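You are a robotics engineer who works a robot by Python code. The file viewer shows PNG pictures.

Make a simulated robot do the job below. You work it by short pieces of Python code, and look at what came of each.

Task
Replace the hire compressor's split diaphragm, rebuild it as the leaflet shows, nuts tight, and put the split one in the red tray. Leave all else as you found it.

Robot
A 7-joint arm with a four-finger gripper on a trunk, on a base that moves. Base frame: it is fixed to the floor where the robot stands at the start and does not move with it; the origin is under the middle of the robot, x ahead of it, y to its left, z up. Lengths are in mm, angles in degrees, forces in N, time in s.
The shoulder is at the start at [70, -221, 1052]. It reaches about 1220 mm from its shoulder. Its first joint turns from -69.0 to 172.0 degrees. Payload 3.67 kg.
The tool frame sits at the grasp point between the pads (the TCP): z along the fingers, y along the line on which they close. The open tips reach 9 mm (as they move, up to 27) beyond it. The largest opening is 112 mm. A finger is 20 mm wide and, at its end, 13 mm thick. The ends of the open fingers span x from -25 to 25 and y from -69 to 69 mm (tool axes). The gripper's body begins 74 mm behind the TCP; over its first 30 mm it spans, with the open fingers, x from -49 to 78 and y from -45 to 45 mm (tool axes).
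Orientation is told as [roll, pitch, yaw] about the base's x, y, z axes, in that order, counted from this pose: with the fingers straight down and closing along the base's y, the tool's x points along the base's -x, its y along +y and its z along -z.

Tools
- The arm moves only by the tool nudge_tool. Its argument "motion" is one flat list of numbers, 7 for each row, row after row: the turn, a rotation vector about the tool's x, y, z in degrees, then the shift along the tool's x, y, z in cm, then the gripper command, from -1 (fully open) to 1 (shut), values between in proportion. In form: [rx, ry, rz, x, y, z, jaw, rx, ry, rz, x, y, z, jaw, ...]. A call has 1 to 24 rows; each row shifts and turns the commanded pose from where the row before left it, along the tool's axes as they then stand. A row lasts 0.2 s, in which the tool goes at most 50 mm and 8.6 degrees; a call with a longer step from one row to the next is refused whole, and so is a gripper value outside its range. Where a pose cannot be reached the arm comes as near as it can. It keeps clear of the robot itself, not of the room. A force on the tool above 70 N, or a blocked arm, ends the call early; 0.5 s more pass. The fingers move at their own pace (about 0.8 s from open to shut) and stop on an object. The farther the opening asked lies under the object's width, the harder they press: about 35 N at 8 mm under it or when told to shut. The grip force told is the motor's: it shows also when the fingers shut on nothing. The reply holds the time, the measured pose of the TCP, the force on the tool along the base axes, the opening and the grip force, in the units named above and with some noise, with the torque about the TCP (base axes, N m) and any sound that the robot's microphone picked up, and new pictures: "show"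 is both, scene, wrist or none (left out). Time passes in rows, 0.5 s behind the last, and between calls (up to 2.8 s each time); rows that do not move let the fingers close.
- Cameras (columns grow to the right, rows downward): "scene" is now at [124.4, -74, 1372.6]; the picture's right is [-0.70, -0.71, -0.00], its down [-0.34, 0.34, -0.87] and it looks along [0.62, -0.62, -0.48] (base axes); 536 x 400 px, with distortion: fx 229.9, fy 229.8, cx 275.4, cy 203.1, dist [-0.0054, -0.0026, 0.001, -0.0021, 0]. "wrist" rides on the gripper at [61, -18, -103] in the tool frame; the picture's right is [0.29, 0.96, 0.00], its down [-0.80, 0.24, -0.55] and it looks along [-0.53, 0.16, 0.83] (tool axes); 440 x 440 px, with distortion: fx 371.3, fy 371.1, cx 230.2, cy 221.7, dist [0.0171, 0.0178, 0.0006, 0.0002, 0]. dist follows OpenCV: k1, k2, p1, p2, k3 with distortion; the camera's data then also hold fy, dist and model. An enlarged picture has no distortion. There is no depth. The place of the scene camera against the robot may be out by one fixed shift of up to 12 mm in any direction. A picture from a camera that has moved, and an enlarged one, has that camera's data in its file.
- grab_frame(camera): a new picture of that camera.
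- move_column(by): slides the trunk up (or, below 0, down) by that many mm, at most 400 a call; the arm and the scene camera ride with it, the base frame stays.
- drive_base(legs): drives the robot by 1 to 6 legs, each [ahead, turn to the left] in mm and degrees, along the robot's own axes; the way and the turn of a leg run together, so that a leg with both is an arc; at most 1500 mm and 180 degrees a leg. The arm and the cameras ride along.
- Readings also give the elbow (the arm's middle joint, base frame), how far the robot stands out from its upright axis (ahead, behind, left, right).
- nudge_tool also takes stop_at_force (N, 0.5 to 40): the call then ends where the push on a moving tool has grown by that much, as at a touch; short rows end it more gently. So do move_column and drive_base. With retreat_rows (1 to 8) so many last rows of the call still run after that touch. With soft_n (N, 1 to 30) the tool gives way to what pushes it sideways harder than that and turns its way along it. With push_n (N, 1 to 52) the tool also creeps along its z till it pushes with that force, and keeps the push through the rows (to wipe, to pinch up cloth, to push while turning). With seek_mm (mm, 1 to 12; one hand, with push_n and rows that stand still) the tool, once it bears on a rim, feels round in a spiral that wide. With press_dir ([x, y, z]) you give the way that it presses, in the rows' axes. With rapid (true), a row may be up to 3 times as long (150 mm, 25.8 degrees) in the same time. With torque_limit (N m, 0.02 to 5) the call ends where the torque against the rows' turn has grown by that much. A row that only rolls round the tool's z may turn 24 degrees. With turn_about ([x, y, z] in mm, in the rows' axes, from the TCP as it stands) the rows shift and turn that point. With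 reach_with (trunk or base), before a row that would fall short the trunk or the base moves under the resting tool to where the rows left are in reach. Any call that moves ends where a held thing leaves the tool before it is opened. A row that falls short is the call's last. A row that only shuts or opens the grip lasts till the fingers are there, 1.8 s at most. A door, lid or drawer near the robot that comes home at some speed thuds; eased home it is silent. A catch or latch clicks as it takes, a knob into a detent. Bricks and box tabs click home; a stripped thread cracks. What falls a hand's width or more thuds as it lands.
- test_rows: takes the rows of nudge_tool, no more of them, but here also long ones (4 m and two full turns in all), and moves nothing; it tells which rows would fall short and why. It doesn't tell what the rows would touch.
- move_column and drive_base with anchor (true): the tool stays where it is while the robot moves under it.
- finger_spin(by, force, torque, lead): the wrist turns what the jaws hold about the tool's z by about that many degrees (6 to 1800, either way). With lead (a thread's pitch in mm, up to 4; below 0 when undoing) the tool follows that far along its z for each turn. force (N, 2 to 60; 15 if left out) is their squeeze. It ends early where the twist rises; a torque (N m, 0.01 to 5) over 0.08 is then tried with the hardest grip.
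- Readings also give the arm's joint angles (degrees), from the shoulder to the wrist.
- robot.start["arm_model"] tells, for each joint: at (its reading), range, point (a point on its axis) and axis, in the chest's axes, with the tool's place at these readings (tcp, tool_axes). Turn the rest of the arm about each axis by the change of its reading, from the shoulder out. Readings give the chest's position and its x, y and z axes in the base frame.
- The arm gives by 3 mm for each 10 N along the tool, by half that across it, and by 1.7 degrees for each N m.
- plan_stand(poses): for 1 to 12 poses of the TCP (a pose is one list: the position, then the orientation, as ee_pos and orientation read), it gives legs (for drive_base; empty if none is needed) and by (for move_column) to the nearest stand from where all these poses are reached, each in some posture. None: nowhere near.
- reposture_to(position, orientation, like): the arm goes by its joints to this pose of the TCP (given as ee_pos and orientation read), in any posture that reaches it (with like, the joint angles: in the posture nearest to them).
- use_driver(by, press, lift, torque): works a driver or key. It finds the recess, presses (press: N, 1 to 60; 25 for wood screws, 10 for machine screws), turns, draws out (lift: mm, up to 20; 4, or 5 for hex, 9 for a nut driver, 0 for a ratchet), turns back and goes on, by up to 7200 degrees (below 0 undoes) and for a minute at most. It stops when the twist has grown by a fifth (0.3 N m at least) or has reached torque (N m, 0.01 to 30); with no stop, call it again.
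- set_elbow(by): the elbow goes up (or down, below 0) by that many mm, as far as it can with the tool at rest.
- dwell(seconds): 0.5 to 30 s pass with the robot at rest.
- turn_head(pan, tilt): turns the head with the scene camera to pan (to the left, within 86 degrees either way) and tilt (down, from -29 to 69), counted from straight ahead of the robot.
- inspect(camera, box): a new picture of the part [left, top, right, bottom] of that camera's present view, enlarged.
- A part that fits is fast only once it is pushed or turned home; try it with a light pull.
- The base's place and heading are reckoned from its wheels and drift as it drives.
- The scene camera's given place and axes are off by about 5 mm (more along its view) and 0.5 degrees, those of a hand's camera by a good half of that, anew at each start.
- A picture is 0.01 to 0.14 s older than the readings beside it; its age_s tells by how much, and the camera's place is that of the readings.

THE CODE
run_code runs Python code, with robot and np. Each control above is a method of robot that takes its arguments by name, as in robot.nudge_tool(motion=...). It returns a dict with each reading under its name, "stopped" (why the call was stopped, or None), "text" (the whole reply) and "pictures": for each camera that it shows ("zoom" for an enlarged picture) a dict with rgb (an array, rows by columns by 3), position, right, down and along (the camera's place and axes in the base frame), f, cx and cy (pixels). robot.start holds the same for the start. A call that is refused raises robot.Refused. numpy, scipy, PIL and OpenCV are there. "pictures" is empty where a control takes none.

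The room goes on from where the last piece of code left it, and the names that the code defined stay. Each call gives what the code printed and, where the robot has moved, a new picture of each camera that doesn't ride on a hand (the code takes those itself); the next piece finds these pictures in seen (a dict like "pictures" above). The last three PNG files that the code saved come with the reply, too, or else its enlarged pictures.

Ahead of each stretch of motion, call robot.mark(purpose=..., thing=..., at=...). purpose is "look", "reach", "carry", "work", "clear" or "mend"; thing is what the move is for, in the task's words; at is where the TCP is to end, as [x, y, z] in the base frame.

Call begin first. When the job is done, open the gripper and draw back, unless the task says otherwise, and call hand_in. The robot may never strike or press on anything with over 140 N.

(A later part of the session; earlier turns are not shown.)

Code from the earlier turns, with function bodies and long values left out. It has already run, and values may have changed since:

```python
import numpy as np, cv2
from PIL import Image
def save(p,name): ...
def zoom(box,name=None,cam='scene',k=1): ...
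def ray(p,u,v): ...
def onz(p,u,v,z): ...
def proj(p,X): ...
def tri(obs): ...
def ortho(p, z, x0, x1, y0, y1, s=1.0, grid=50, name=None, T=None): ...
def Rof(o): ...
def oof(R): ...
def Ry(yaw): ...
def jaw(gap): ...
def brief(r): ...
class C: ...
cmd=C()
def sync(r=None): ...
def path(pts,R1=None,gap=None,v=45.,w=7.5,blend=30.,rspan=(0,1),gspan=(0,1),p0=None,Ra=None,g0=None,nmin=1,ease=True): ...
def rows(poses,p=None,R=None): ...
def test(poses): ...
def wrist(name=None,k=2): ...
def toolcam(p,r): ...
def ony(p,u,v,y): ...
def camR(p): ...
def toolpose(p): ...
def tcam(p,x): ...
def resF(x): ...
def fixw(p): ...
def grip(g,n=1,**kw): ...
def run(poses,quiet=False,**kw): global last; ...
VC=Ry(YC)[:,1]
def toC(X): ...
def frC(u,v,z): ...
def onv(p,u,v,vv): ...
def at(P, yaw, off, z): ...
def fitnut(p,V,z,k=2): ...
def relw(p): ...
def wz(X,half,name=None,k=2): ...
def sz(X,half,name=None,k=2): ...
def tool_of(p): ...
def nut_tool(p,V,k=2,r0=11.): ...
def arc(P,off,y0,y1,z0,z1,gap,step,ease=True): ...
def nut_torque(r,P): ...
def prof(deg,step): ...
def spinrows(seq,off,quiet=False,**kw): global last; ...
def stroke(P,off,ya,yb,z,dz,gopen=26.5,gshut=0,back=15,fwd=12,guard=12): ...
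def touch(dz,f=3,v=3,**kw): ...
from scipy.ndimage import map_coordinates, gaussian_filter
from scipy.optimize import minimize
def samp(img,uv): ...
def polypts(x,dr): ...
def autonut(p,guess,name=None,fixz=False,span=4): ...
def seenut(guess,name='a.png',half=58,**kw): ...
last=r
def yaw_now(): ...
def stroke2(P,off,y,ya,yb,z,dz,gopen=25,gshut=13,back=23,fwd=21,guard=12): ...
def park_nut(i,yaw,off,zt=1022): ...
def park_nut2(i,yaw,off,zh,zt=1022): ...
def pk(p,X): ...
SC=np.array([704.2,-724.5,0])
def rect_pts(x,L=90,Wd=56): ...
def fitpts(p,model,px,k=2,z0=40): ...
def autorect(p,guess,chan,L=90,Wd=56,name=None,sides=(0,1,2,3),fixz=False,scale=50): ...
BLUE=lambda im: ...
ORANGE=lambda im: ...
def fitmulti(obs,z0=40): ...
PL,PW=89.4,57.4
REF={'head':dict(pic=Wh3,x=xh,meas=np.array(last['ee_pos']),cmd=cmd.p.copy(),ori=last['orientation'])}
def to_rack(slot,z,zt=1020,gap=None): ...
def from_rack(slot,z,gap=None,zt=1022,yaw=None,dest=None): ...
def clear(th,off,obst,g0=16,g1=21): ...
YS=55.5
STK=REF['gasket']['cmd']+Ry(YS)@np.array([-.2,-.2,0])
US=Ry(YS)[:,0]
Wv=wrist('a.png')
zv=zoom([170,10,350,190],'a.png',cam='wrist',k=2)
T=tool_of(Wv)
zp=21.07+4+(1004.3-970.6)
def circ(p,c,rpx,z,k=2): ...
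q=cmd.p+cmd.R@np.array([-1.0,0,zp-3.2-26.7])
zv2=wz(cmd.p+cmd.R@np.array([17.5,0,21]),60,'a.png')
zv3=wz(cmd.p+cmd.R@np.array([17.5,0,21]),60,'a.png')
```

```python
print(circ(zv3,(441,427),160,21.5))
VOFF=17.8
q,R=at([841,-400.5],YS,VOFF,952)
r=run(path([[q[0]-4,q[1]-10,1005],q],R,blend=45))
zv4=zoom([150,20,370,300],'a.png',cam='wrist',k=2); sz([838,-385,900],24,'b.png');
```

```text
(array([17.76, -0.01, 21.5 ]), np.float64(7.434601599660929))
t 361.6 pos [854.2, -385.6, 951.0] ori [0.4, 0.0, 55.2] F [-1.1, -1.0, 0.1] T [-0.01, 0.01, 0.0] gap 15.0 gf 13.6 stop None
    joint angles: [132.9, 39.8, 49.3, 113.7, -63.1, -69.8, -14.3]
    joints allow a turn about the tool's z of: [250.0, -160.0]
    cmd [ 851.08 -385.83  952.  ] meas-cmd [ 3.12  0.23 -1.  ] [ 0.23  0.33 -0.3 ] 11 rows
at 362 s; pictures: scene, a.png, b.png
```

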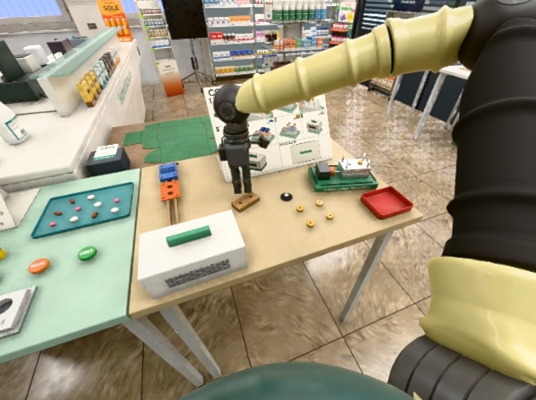

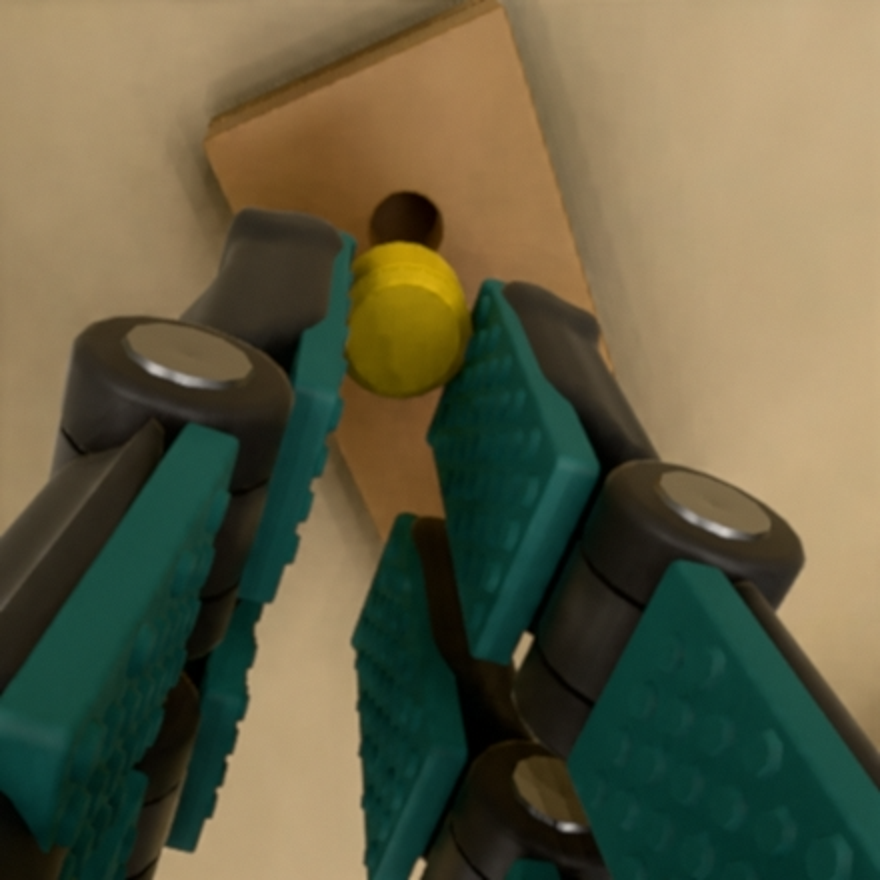

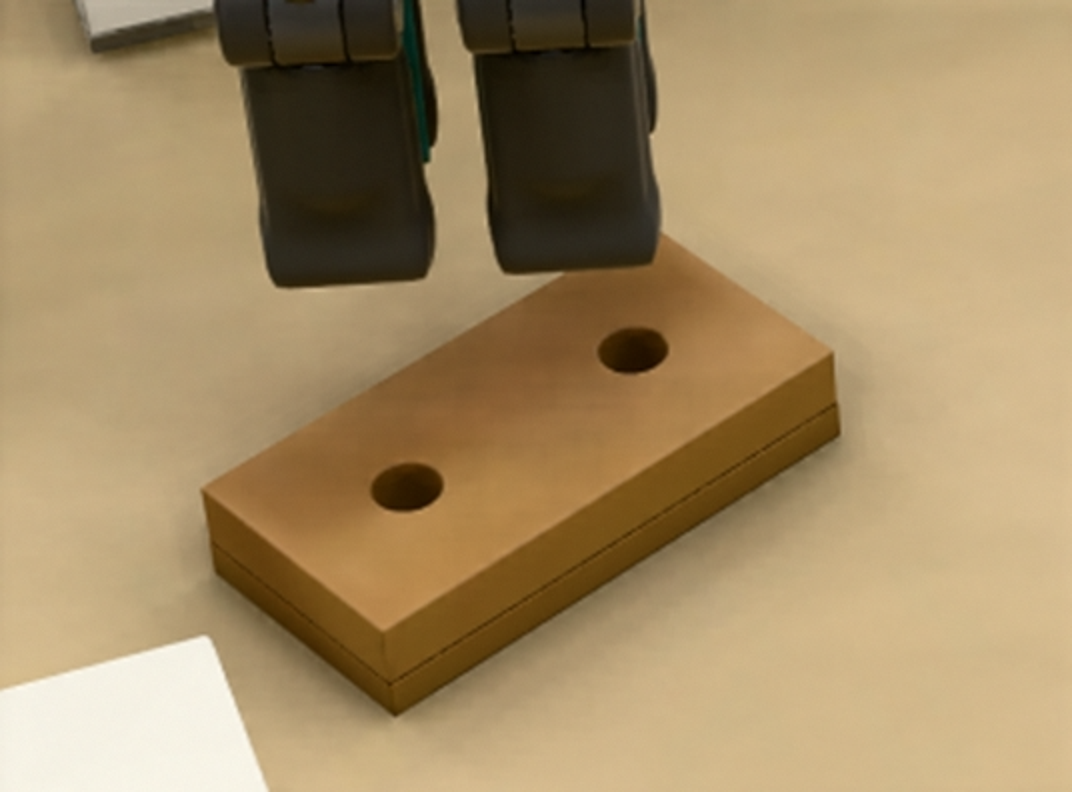

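```python
T=tool_of(zv4)
for z in (53,55,57):
    a,b=onz(T,205/2,141/2,z),onz(T,503/2,7/2,z); print(z,circ(zv4,(406.5,228),37,z),np.linalg.norm(a-b))
```

```text
53 (array([20.69,  0.65, 53.  ]), np.float64(4.6772938587403114)) 38.46179514823245
55 (array([20.21,  0.89, 55.  ]), np.float64(4.738261616440551)) 38.96313833472728
57 (array([19.74,  1.12, 57.  ]), np.float64(4.799229374140789)) 39.46448152122213
at 362 s; pictures: none, as the robot has not moved
```

```python
HC=[onz(T,205/2,141/2,56)[:2],onz(T,503/2,7/2,56)[:2]]; HH=circ(zv4,(406.5,228),37,56)[0][:2]; print(HC,HH)
q=cmd.p+cmd.R@np.array([HH[0]-VOFF,HH[1],17.5])
r=run(path([q],v=6))
zv5=zoom([150,20,370,300],'a.png',cam='wrist',k=2)
```

```text
[array([ 22.8 , -26.56]), array([47.55,  3.85])] [19.97  1.  ]
t 363.0 pos [850.0, -385.7, 933.5] ori [0.4, -0.1, 55.2] F [0.2, -0.1, -0.1] T [0.0, 0.01, 0.03] gap 15.0 gf 14.2 stop None
    joint angles: [132.3, 39.9, 48.2, 114.4, -64.2, -68.3, -13.9]
    joints allow a turn about the tool's z of: [250.0, -160.0]
    cmd [ 849.02 -387.05  934.5 ] meas-cmd [ 0.98  1.35 -1.  ] [ 0.31  0.27 -0.3 ] 5 rows
at 363 s; pictures: scene, a.png
```

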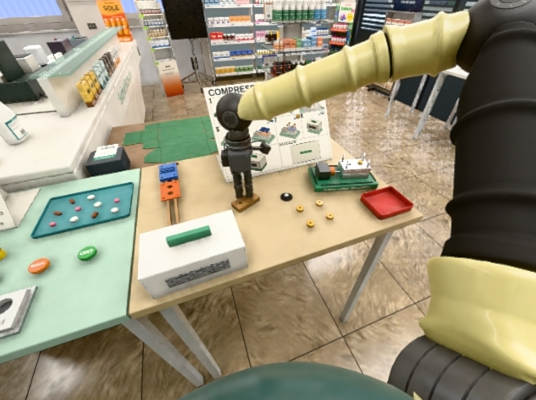

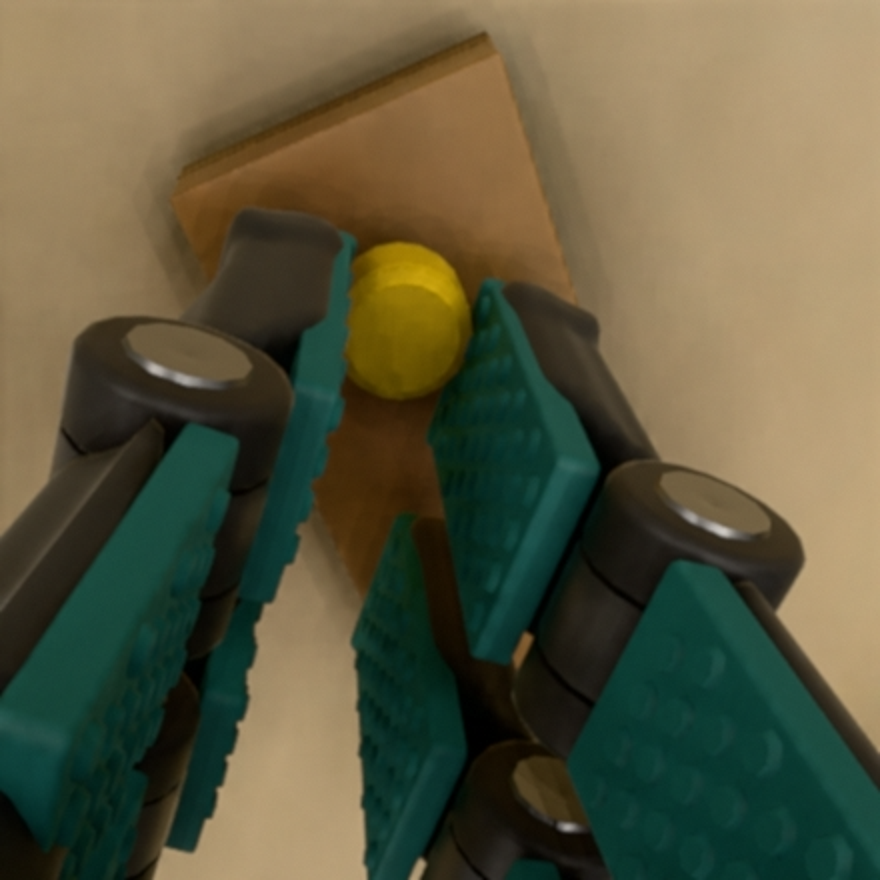

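```python
T=tool_of(zv5); z=38.5
c=[onz(T,171/2,200/2,z)[:2],onz(T,499/2,54/2,z)[:2]]; d=(c[0]-HC[0]+c[1]-HC[1])/2; print(c,np.linalg.norm(c[0]-c[1]),np.linalg.norm(HC[0]-HC[1]),'hole',HH+d)
e=HH+d-[VOFF,0]
q=cmd.p+cmd.R@np.array([e[0],e[1],1.5]); zs=cmd.p[2]
r=run(path([q],v=2,ease=False)+path([q+[0,0,-11]],p0=q,v=2,ease=False),stop_at_force=2.5); print('sank',zs-cmd.p[2])
zv6=zoom([150,20,370,300],'a.png',cam='wrist',k=2)
```

```text
[array([ 19.31, -27.82]), array([44.31,  2.69])] 39.449290425256976 39.21380992797471 hole [16.61 -0.21]
t 364.8 pos [851.0, -385.1, 923.8] ori [0.4, 0.0, 55.2] F [-0.3, -0.5, 1.3] T [0.0, -0.02, 0.0] gap 15.0 gf 13.9 stop stopped in row 6: the force on the tool changed by as much as was asked; the commanded pose now lies on the row's line, as far along as the tool got
    joint angles: [131.9, 39.6, 47.8, 114.6, -64.6, -67.5, -13.6]
    joints allow a turn about the tool's z of: [250.0, -160.0]
    stopped in row 6: the force on the tool changed by as much as was asked; the commanded pose now lies on the row's line, as far along as the tool got
    cmd [ 849.87 -386.19  923.8 ] meas-cmd [1.13 1.09 0.  ] [ 0.23  0.33 -0.3 ] 7 rows
sank 10.700000000000045
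at 365 s; pictures: scene, a.png
```

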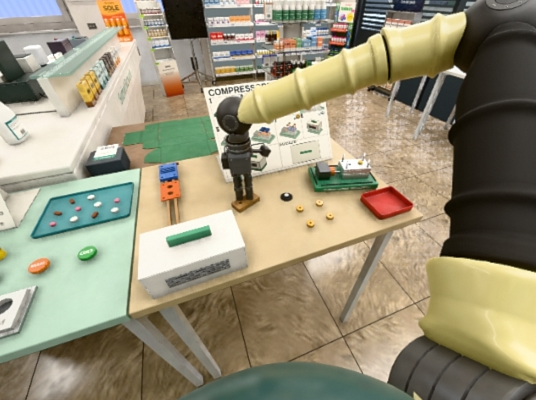

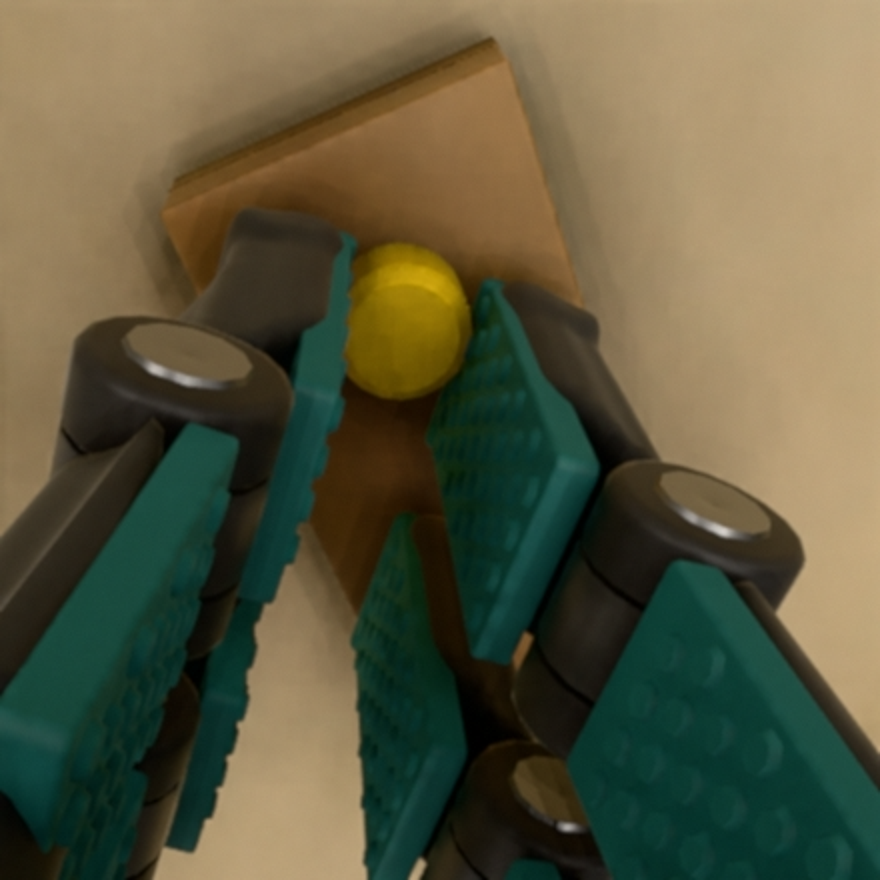

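```python
HOLD={'v1':dict(cmd=cmd.p.copy(),meas=np.array(last['ee_pos']))}
robot.mark(purpose='clear',thing='the left valve',at=list(cmd.p+[0,0,30]))
r=grip(23,quiet=True); HOLD['v1']['pic']=wz(cmd.p+cmd.R@np.array([17.5,0,21]),60)
robot.mark(purpose='reach',thing='the right yellow valve',at=list(STK+[0,0,976]))
r=run(path([cmd.p+[0,0,90],STK+[0.5,1,1028],STK+[0.5,1,985]],gap=22,blend=[55,20]))
zv7=wz(cmd.p+cmd.R@np.array([17.5,0,30]),60,'a.png'); sz([838,-385,900],20,'b.png',k=1);
```

```text
t 368.6 pos [704.3, -725.3, 985.4] ori [0.0, -0.2, 55.4] F [0.0, -0.6, -0.5] T [0.03, -0.02, 0.01] gap 22.0 gf 0.0 stop None
    joint angles: [151.2, 74.9, 36.9, 108.0, -75.2, -92.5, -45.1]
    joints allow a turn about the tool's z of: [220.0, -120.0]
    cmd [ 702.88 -725.77  985.  ] meas-cmd [1.42 0.47 0.4 ] [ 0.16 -0.11 -0.1 ] 13 rows
at 369 s; pictures: scene, a.png, b.png
```

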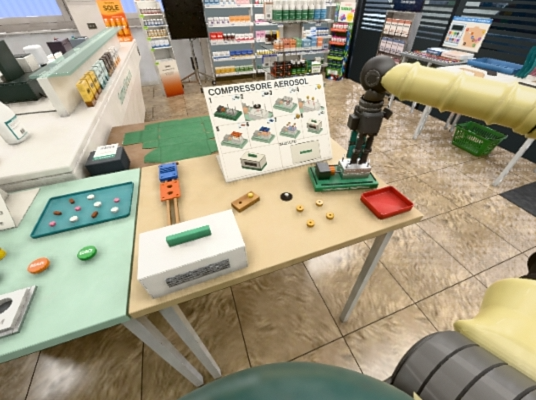

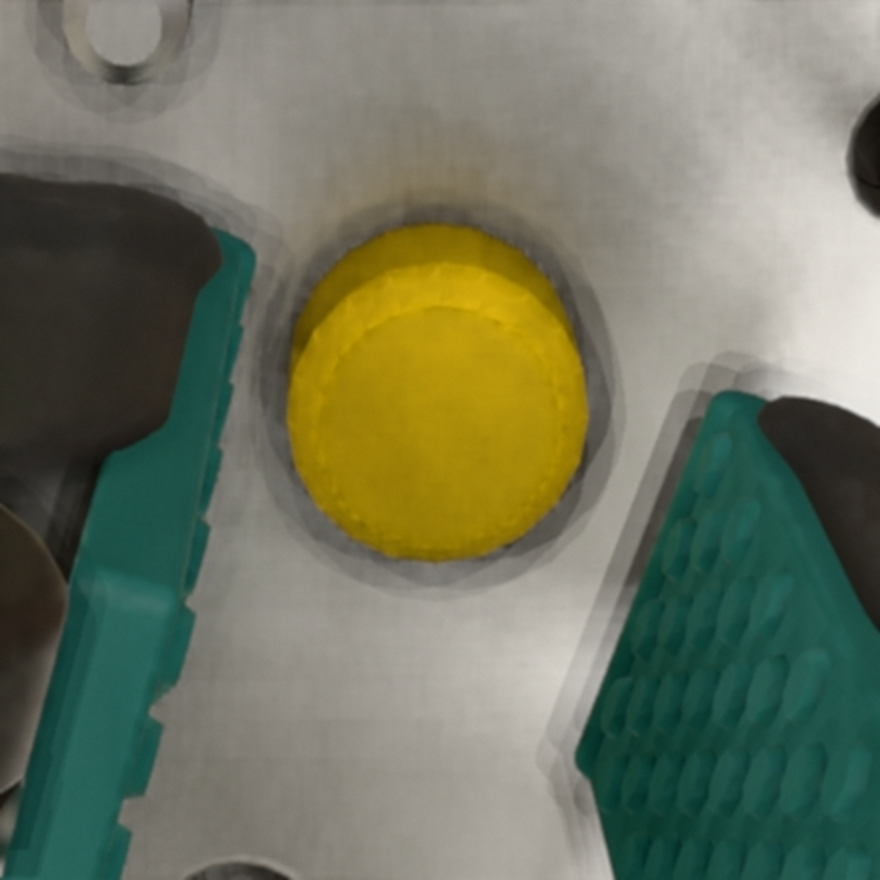

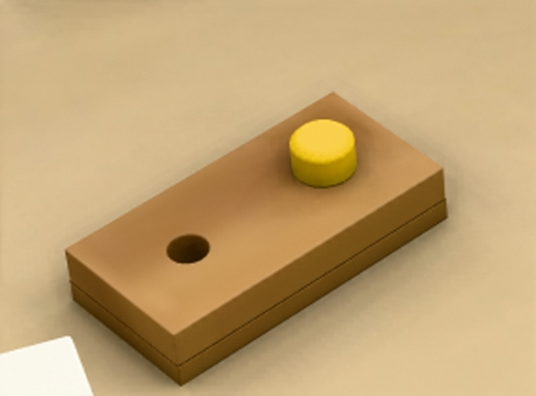

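```python
def autovalve(p,guess,name=None,r0=7.45,h=8.3):
    """shoulder centre of the valve in the tool frame, from its yellow outline"""
    q=tool_of(p); img=gaussian_filter(p['rgb'].astype(float),(.7,.7,0))
    Y=((np.minimum(img[...,0],img[...,1]*1.25)-img[...,2])/(img[...,0]+25)*150)[...,None]
    a=np.linspace(0,2*np.pi,72,endpoint=False); n=np.c_[np.cos(a),np.sin(a)]
    def pts(x,d):
        toward=q['position'][:2]-x[:2]; zz=np.where(n@toward>0,h,0)
        return np.c_[x[:2]+n*(r0+d),x[2]+zz]
    def sc(x,d): return -np.tanh((samp(Y,proj(q,pts(x,-d)))-samp(Y,proj(q,pts(x,d))))/70).mean()
    x=np.array(guess,float)
    for d in (2,1,.4,.15):
        s=minimize(sc,x,args=(d,),method='Nelder-Mead',options=dict(initial_simplex=x+np.vstack([np.zeros(3),np.diag([d,d,2*d])]),xatol=.01,fatol=.0005)); x=s.x
    if name:
        im=p['rgb'].copy()
        for u,v in proj(q,pts(x,0)): cv2.circle(im,(int(round(u)),int(round(v))),1,(255,0,0),-1)
        Image.fromarray(im).save(name)
    return x,round(-s.fun,2)
print(autovalve(zv2,[18,0,21]),autovalve(zv3,[18,0,21]),autovalve(HOLD['v1']['pic'],[18,0,21]))
x,f=autovalve(zv7,[18,0,30]); print(x,f,circ(zv7,(438,412),150,31))
q=cmd.p+cmd.R@np.array([x[0]-VOFF,x[1],9.0])
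r=run(path([q],v=4)+[(q,cmd.R,10.5)]*3)
zv8=wz(cmd.p+cmd.R@np.array([17.5,0,21]),60); xv2,f=autovalve(zv8,[18,0,21],'a.png'); print(xv2,f)
REF['v2']=dict(pic=zv8,meas=np.array(last['ee_pos']),cmd=cmd.p.copy(),full=wrist(),x=xv2)
```

```text
(array([17.39, -0.4 , 23.16]), np.float64(0.69)) (array([17.09,  0.16, 22.78]), np.float64(0.56)) (array([16.86,  0.2 , 21.95]), np.float64(0.4))
[24.49 -4.07 11.53] 0.25 (array([18.31, -0.32, 31.  ]), np.float64(7.335679645494206))
t 370.5 pos [700.7, -731.9, 975.8] ori [0.6, -0.2, 55.2] F [-5.3, 1.8, 1.4] T [0.02, 0.13, -0.05] gap 15.6 gf 18.0 stop None
    mean force: [-4.21, 2.05, 1.31]
    joint angles: [150.7, 75.3, 36.3, 107.4, -75.4, -92.2, -45.8]
    joints allow a turn about the tool's z of: [220.0, -120.0]
    cmd [ 702.45 -733.59  976.  ] meas-cmd [-1.75  1.69 -0.2 ] [ 0.51  0.38 -0.3 ] 8 rows
[ 9.58  0.81 25.  ] 0.41
at 371 s; pictures: scene, a.png
```

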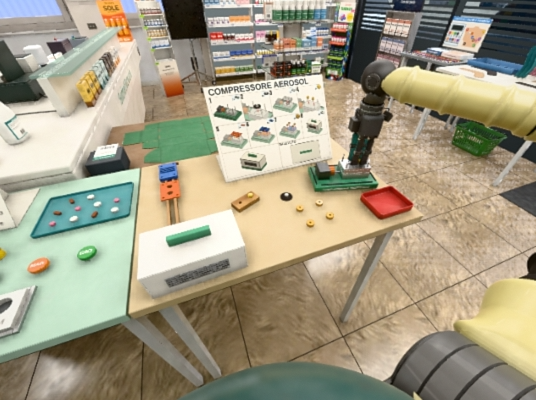

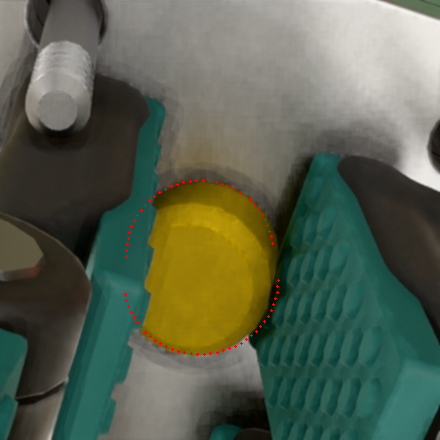

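```python
Wm=wrist('a.png'); zm=zoom([305,140,381,197],'b.png',k=2)
print([toC(onz(zm,u/2,v/2,906.5)) for u,v in [(146,650),(1022,592),(50,368)]])
```

```text
[array([-103.66,   57.7 ,  906.5 ]), array([103.83,  57.03, 906.5 ]), array([-101.34,  -59.07,  906.5 ])]
at 371 s; pictures: a.png, b.png
```

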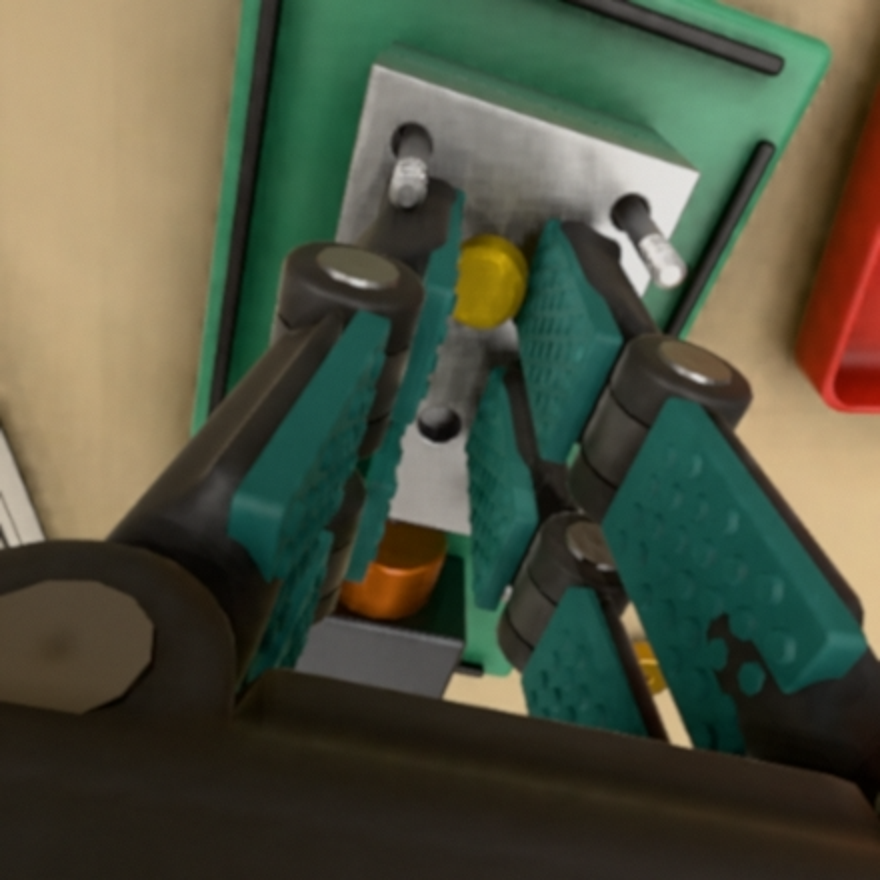

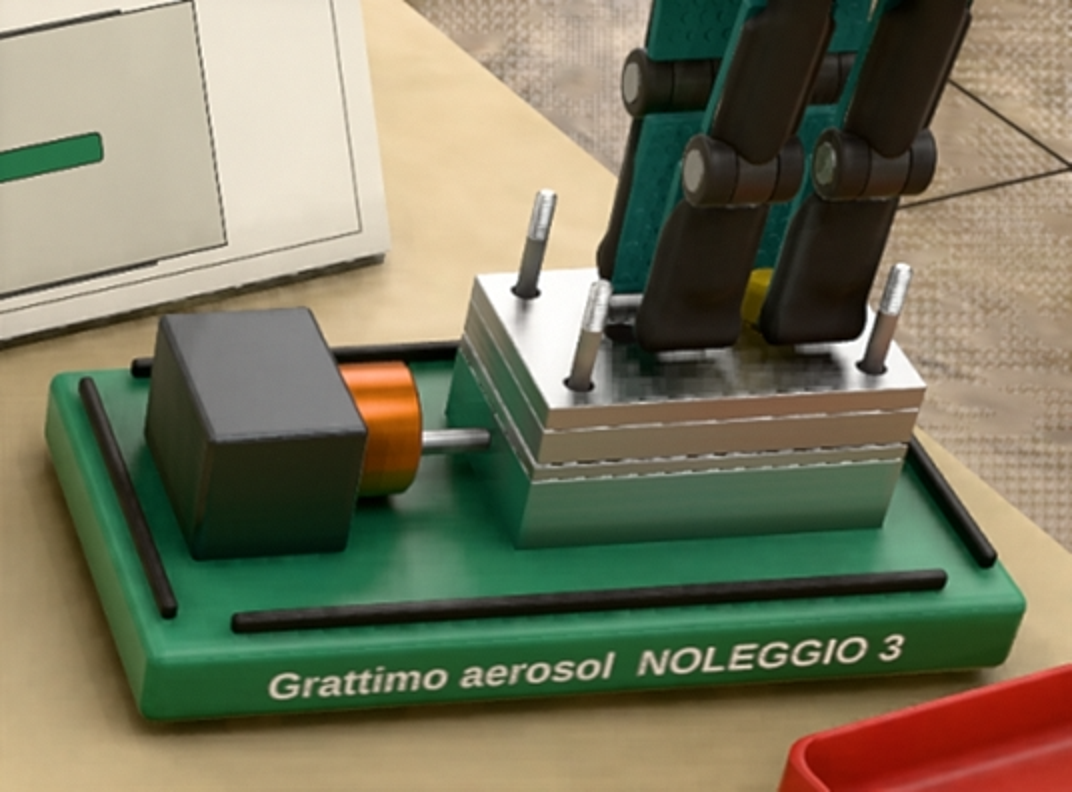

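```python
robot.mark(purpose='mend',thing='regrip the right valve centrally',at=[702.8,-726.3,976])
q=np.array([702.88,-725.77,976])+cmd.R@np.array([0.2,-0.3,0])
r=run([(cmd.p+cmd.R@np.array([0,1.5,0]),cmd.R,22)]+path([q],p0=cmd.p+cmd.R@np.array([0,1.5,0]),g0=22,gap=22,v=4))
zv8=wz(cmd.p+cmd.R@np.array([17.5,0,21]),60,'a.png')
```

```text
t 371.5 pos [703.2, -724.9, 976.3] ori [0.0, -0.2, 55.2] F [-0.3, 0.3, 0.4] T [-0.02, 0.02, -0.01] gap 21.7 gf 0.0 stop None
    joint angles: [150.9, 75.1, 36.3, 108.4, -75.6, -91.8, -44.8]
    joints allow a turn about the tool's z of: [220.0, -120.0]
    cmd [ 703.01 -726.1   976.  ] meas-cmd [0.19 1.2  0.3 ] [ 0.16 -0.11 -0.3 ] 3 rows
at 372 s; pictures: scene, a.png
```

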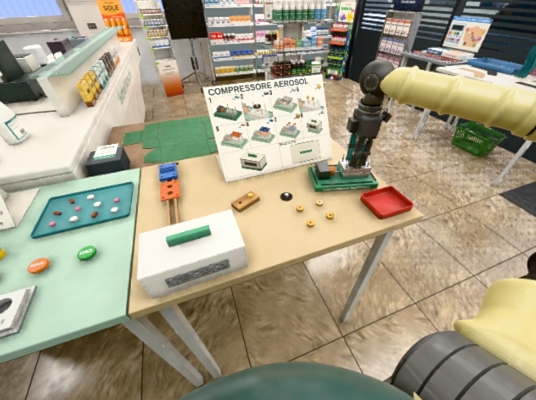

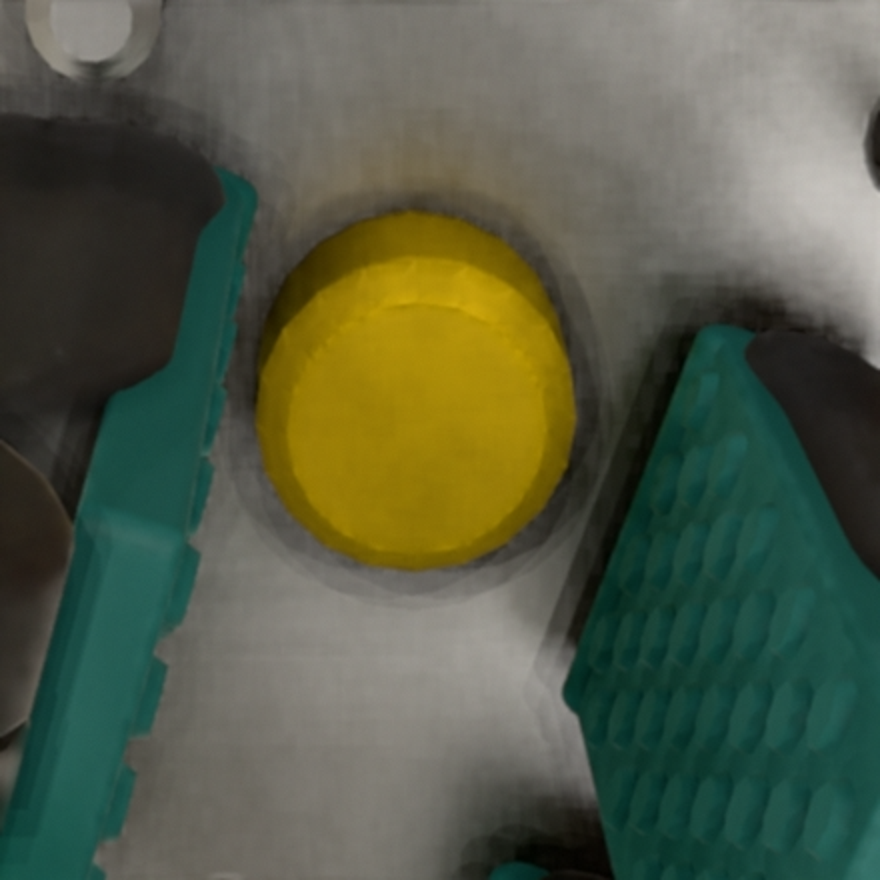

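```python
print(circ(zv8,(417,413),159,22))
q=cmd.p+cmd.R@np.array([0,-0.8,0.3])
r=run([(q,cmd.R,10.5)]*4)
zv9=wz(cmd.p+cmd.R@np.array([17.5,0,21]),60,'a.png')
REF['v2']=dict(pic=zv9,meas=np.array(last['ee_pos']),cmd=cmd.p.copy(),full=wrist())
assert abs(r['finger_gap']-15)<.5 and np.linalg.norm(r['mean force'])<2.5
q=np.array([846.5,-346.8,946])
robot.mark(purpose='carry',thing='the right valve, to the wooden holder',at=[q[0],q[1],924])
ps=path([cmd.p+[0,0,10]],v=4,ease=False)
ps+=path([cmd.p+[0,0,55],[q[0]-4,q[1]-10,1005],q],p0=ps[-1][0],blend=[14,45])
r=run(ps)
zv10=zoom([150,20,370,300],'b.png',cam='wrist',k=2)
```

```text
(array([17.91, -1.2 , 22.  ]), np.float64(7.386160262613958))
t 372.7 pos [703.7, -725.3, 975.7] ori [0.0, -0.2, 55.2] F [0.2, 0.3, -0.3] T [-0.01, 0.0, -0.01] gap 15.4 gf 14.0 stop None
    mean force: [-0.09, -0.23, -0.08]
    joint angles: [150.9, 75.2, 36.3, 108.3, -75.6, -91.7, -44.9]
    joints allow a turn about the tool's z of: [220.0, -120.0]
    cmd [ 703.67 -726.56  975.7 ] meas-cmd [0.03 1.26 0.  ] [ 0.16 -0.11 -0.3 ] 4 rows
t 376.5 pos [847.2, -347.1, 948.8] ori [0.0, -0.2, 55.2] F [0.0, 0.1, -0.4] T [0.02, 0.0, 0.01] gap 15.4 gf 13.4 stop None
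    joint angles: [133.6, 36.5, 49.3, 115.6, -62.0, -67.2, -10.6]
    joints allow a turn about the tool's z of: [250.0, -170.0]
    cmd [ 846.5 -346.8  946. ] meas-cmd [ 0.7 -0.3  2.8] [ 0.16 -0.11 -0.3 ] 16 rows
at 376 s; pictures: scene, a.png, b.png
```

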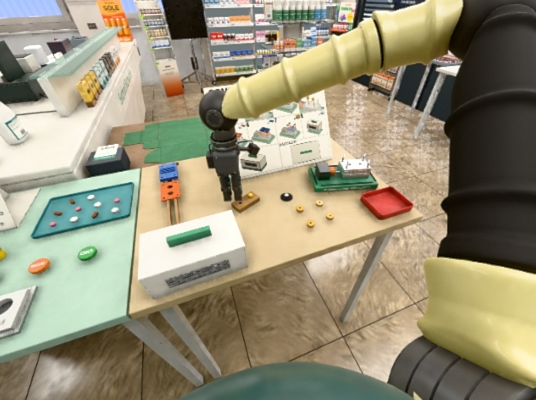

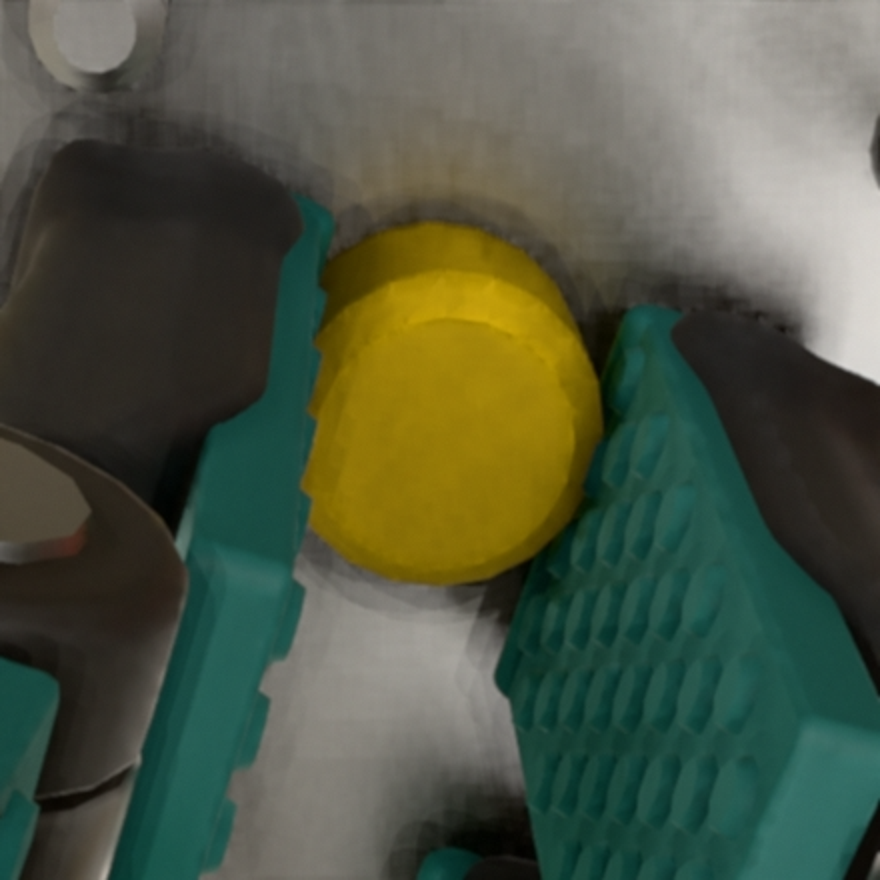

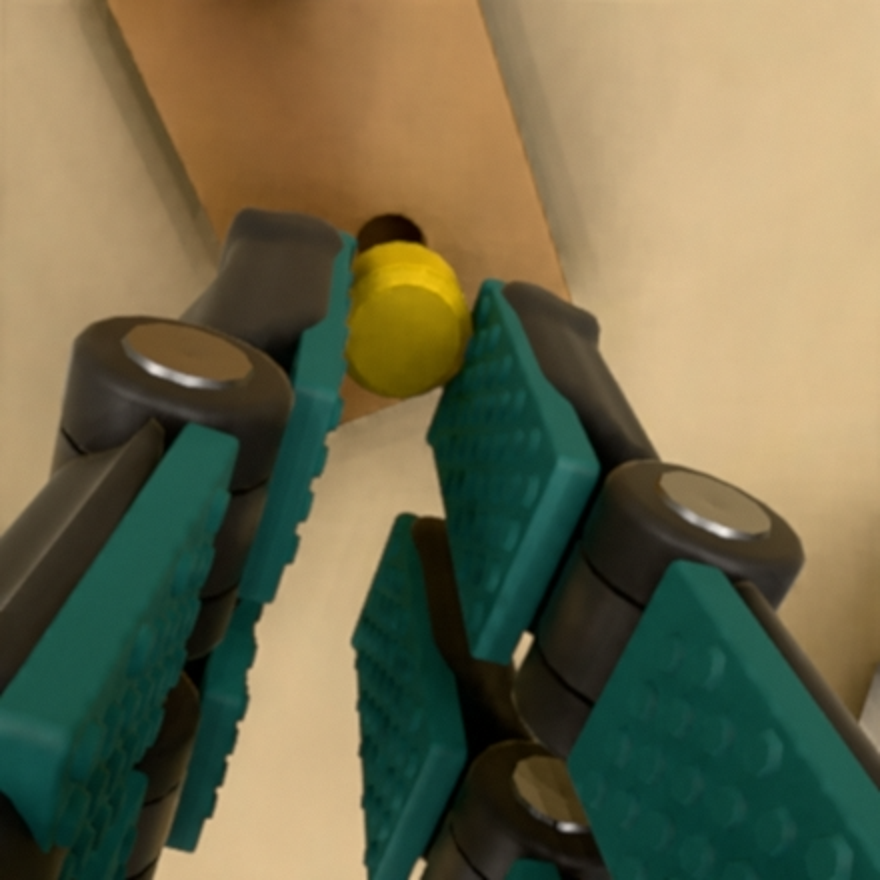

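```python
h,_=circ(zv10,(390,251),37,53.5); print(h)
e=h[:2]-[VOFF,0]; assert np.abs(e).max()<2.5
q=cmd.p+cmd.R@np.array([e[0],e[1],13])
r=run(path([q],v=5,ease=False)+path([q+[0,0,-16]],p0=q,v=2.3,ease=False),stop_at_force=2.5)
zoom([150,20,370,300],'a.png',cam='wrist',k=1); sz([838,-375,905],20,'b.png',k=1);
```

```text
[17.18 -0.42 53.5 ]
t 378.4 pos [850.2, -345.2, 929.6] ori [0.0, -0.2, 55.2] F [-0.8, -0.2, 1.0] T [-0.02, 0.03, 0.01] gap 15.4 gf 13.8 stop stopped in row 7: the force on the tool changed by as much as was asked; the commanded pose now lies on the row's line, as far along as the tool got
    joint angles: [132.1, 36.3, 48.9, 115.9, -63.6, -66.0, -9.9]
    joints allow a turn about the tool's z of: [250.0, -170.0]
    stopped in row 7: the force on the tool changed by as much as was asked; the commanded pose now lies on the row's line, as far along as the tool got
    cmd [ 847.19 -346.52  929.6 ] meas-cmd [3.01 1.32 0.  ] [ 0.16 -0.11 -0.3 ] 10 rows
at 378 s; pictures: scene, a.png, b.png
```

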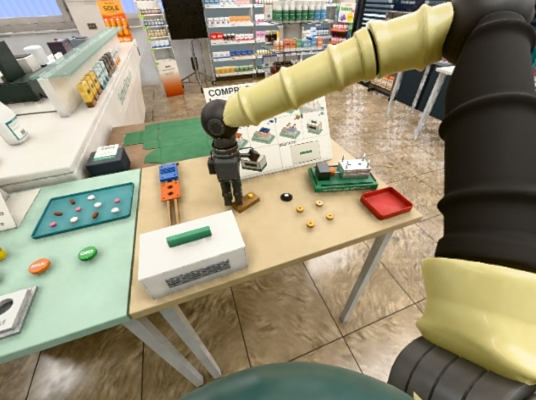

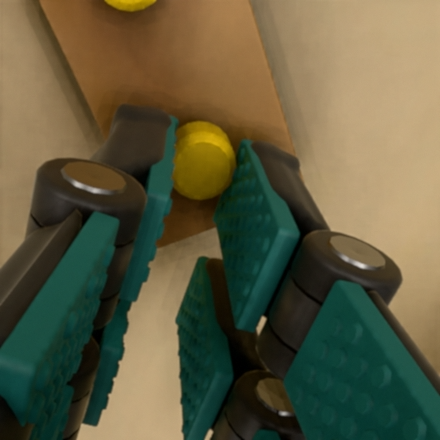

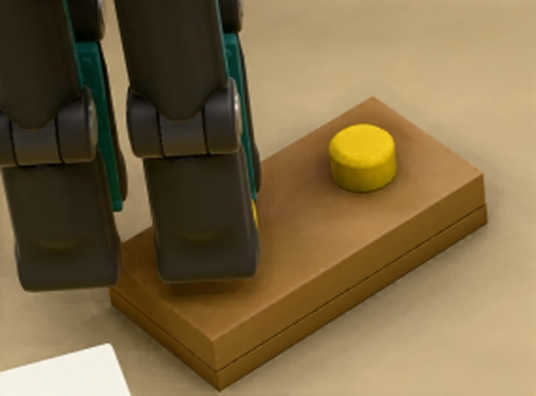

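```python
zv11=zoom([150,20,370,300],'a.png',cam='wrist',k=2)
def lines(p,z,L,Rr,E,k):
    T=tool_of(p); P=lambda pts:np.array([onz(T,u/k,v/k,z)[:2] for u,v in pts])
    L,Rr,E=P(L),P(Rr),P(E); d=(L[0]-L[1])/np.linalg.norm(L[0]-L[1])+(Rr[0]-Rr[1])/np.linalg.norm(Rr[0]-Rr[1]); d/=np.linalg.norm(d); n=np.array([-d[1],d[0]])
    w=abs(L.mean(0)@n-Rr.mean(0)@n); c=n*((L.mean(0)+Rr.mean(0))@n/2)+d*(E.mean(0)@d+w/2); return c,w
print(lines(zv10,53.5,[(108,0),(218,245)],[(478,0),(570,297)],[(342,424),(400,402)],2))
print(lines(zv11,34.8,[(42,0),(107,140)],[(249,0),(297,160)],[(160,247),(212,229)],1))
```

```text
(array([17.14, -0.64]), np.float64(40.10692663050811))
(array([17.24,  0.98]), np.float64(39.2862529784754))
at 378 s; pictures: a.png
```

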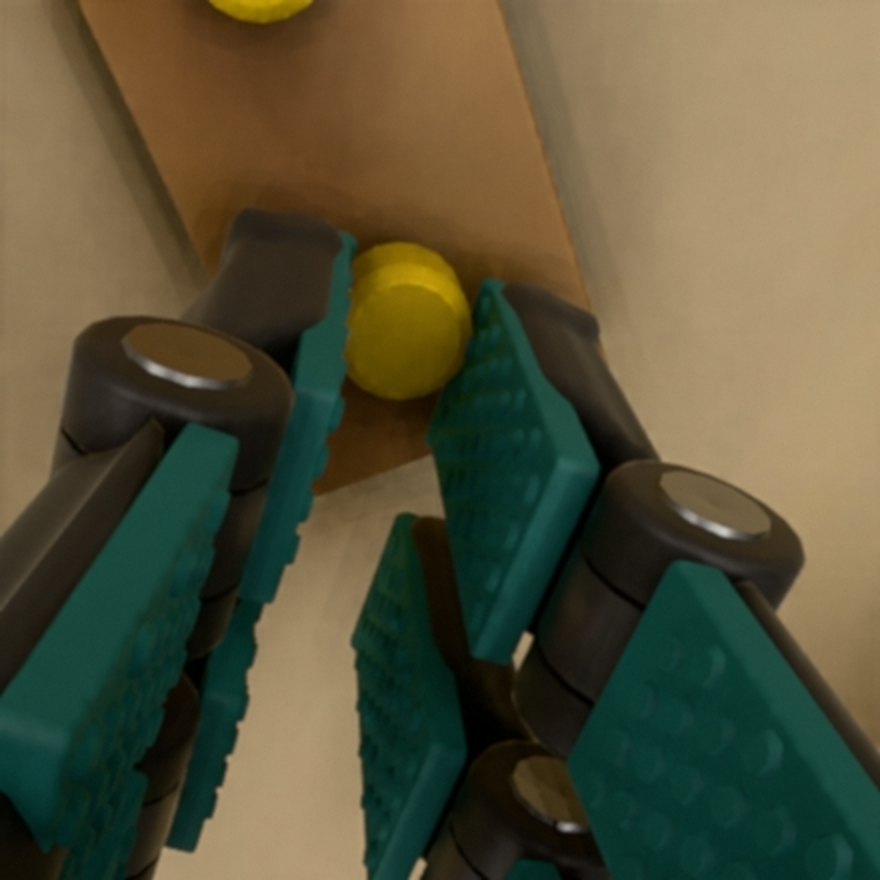

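```python
robot.mark(purpose='carry',thing='the right valve, into the wooden holder',at=[846.5,-345.3,924])
q=cmd.p+cmd.R@np.array([-0.7,1.3,-0.5])
r=run([(q,cmd.R,10.5)]*2+path([q+[0,0,-10]],p0=q,v=1.7,ease=False),stop_at_force=2.5)
```

```text
t 380.3 pos [849.3, -343.9, 924.6] ori [0.0, -0.2, 55.2] F [0.9, -0.1, 0.3] T [0.01, 0.02, -0.01] gap 15.4 gf 13.7 stop stopped in row 7: the force on the tool changed by as much as was asked; the commanded pose now lies on the row's line, as far along as the tool got
    joint angles: [132.0, 36.2, 48.7, 116.1, -63.9, -65.5, -9.6]
    joints allow a turn about the tool's z of: [250.0, -170.0]
    stopped in row 7: the force on the tool changed by as much as was asked; the commanded pose now lies on the row's line, as far along as the tool got
    cmd [ 846.52 -345.21  924.6 ] meas-cmd [2.78 1.31 0.  ] [ 0.16 -0.11 -0.3 ] 8 rows
at 380 s; pictures: scene
```

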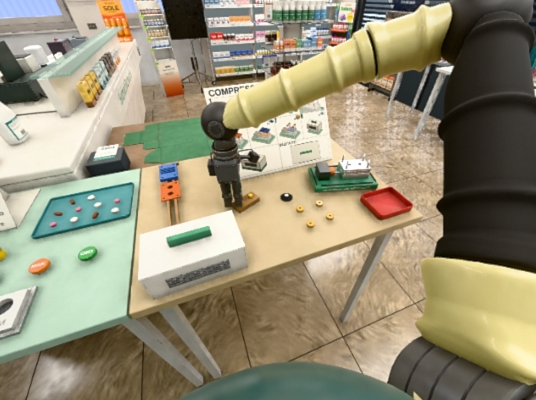

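```python
HOLD['v2']=dict(cmd=cmd.p.copy(),meas=np.array(last['ee_pos']))
robot.mark(purpose='clear',thing='the right valve',at=list(cmd.p+[0,0,30]))
r=grip(23,quiet=True); HOLD['v2']['pic']=wz(cmd.p+cmd.R@np.array([17.5,0,21]),60)
robot.mark(purpose='reach',thing='the valve plate',at=list(STK+[0,0,960]))
def tail(ps,d=(0,0,-4)):
    p,R,g=ps[-1]; d=np.array(d,float); return ps+[(p+d*.55,R,g),(p+d*.9,R,g),(p+d,R,g)]
r=run(tail(path([cmd.p+[0,0,90],STK+[0.5,0.5,1028],STK+[0.5,0.5,980]],gap=68,blend=[55,20],gspan=(.15,.6))))
GREY=lambda im: im[...,0]*1.0-(im[...,1]-im[...,2])*1.5
Wp=wrist(); xp,f=autorect(Wp,[0,0,30,0],GREY,PL,PW,name='a.png'); print(xp,f)
sz([838,-385,900],20,'b.png',k=1);
```

```text
t 384.4 pos [702.3, -724.5, 975.1] ori [0.2, 0.1, 55.3] F [0.1, 0.7, 0.6] T [0.01, 0.01, -0.01] gap 68.1 gf 0.1 stop None
    joint angles: [150.4, 75.3, 36.3, 108.6, -76.0, -91.5, -44.9]
    joints allow a turn about the tool's z of: [220.0, -120.0]
    cmd [ 702.88 -726.27  976.  ] meas-cmd [-0.58  1.77 -0.9 ] [ 0.03  0.22 -0.2 ] 17 rows
[ 0.02 -1.54 29.76  0.37] 0.75
at 384 s; pictures: scene, a.png, b.png
```

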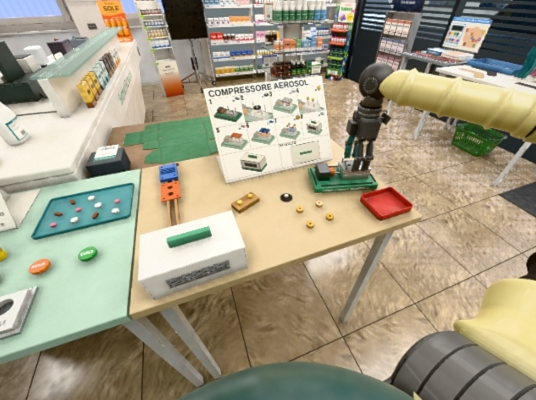

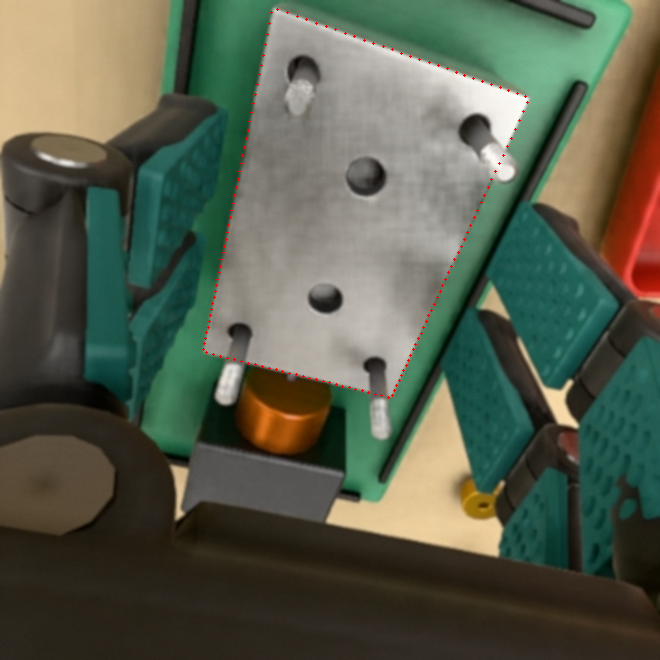

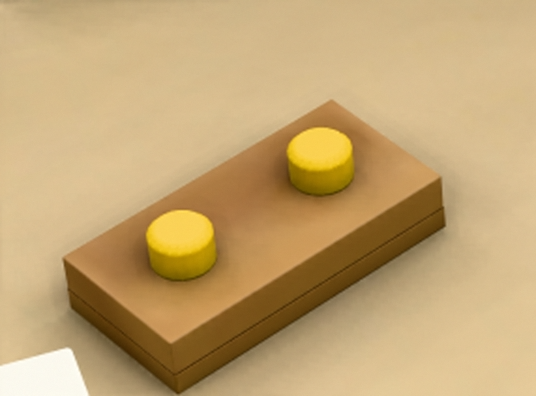

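```python
q=cmd.p+cmd.R@np.array([0,-1.2,14.8])
r=run(path([q],Ry(55.3),gap=63,v=5))
xp,f=autorect(wrist(),[0,0,15,0],GREY,PL,PW); print(xp,f); assert abs(xp[1])<1.5 and abs(xp[0])<2 and 12<xp[2]<18
q=cmd.p+cmd.R@np.array([0,xp[1]+.3,0])
r=run([(q,cmd.R,50)]*4)
Wp3=wrist(); xp,f=autorect(Wp3,[0,0,15,0],GREY,PL,PW,name='a.png'); print(xp,f)
REF['plate']=dict(pic=Wp3,x=xp,meas=np.array(last['ee_pos']),cmd=cmd.p.copy(),ori=last['orientation'])
sz(SC+[0,0,950]+VC*10,18,'b.png',k=1);
```

```text
t 385.6 pos [705.2, -725.4, 960.6] ori [0.3, -0.1, 54.9] F [-0.3, 0.5, 0.8] T [0.01, -0.01, 0.0] gap 63.2 gf 0.0 stop None
    joint angles: [149.5, 75.3, 35.6, 108.6, -76.4, -90.0, -44.5]
    joints allow a turn about the tool's z of: [220.0, -120.0]
    cmd [ 703.87 -726.95  961.2 ] meas-cmd [ 1.33  1.55 -0.6 ] [ 0.25  0.19 -0.4 ] 5 rows
[ 0.71  1.19 15.53 -0.07] 0.8
t 386.5 pos [703.6, -725.8, 959.3] ori [0.3, -0.2, 54.9] F [0.2, 0.5, -0.6] T [-0.04, 0.09, 0.03] gap 57.9 gf 27.1 stop None
    mean force: [0.18, 0.23, 0.23]
    joint angles: [149.7, 75.5, 35.6, 108.8, -76.5, -90.2, -44.5]
    joints allow a turn about the tool's z of: [220.0, -120.0]
    cmd [ 702.64 -726.1   961.2 ] meas-cmd [ 0.96  0.3  -1.9 ] [ 0.34  0.13 -0.4 ] 4 rows
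[ 0.34 -0.26 16.03 -0.02] 0.73
at 387 s; pictures: scene, a.png, b.png
```

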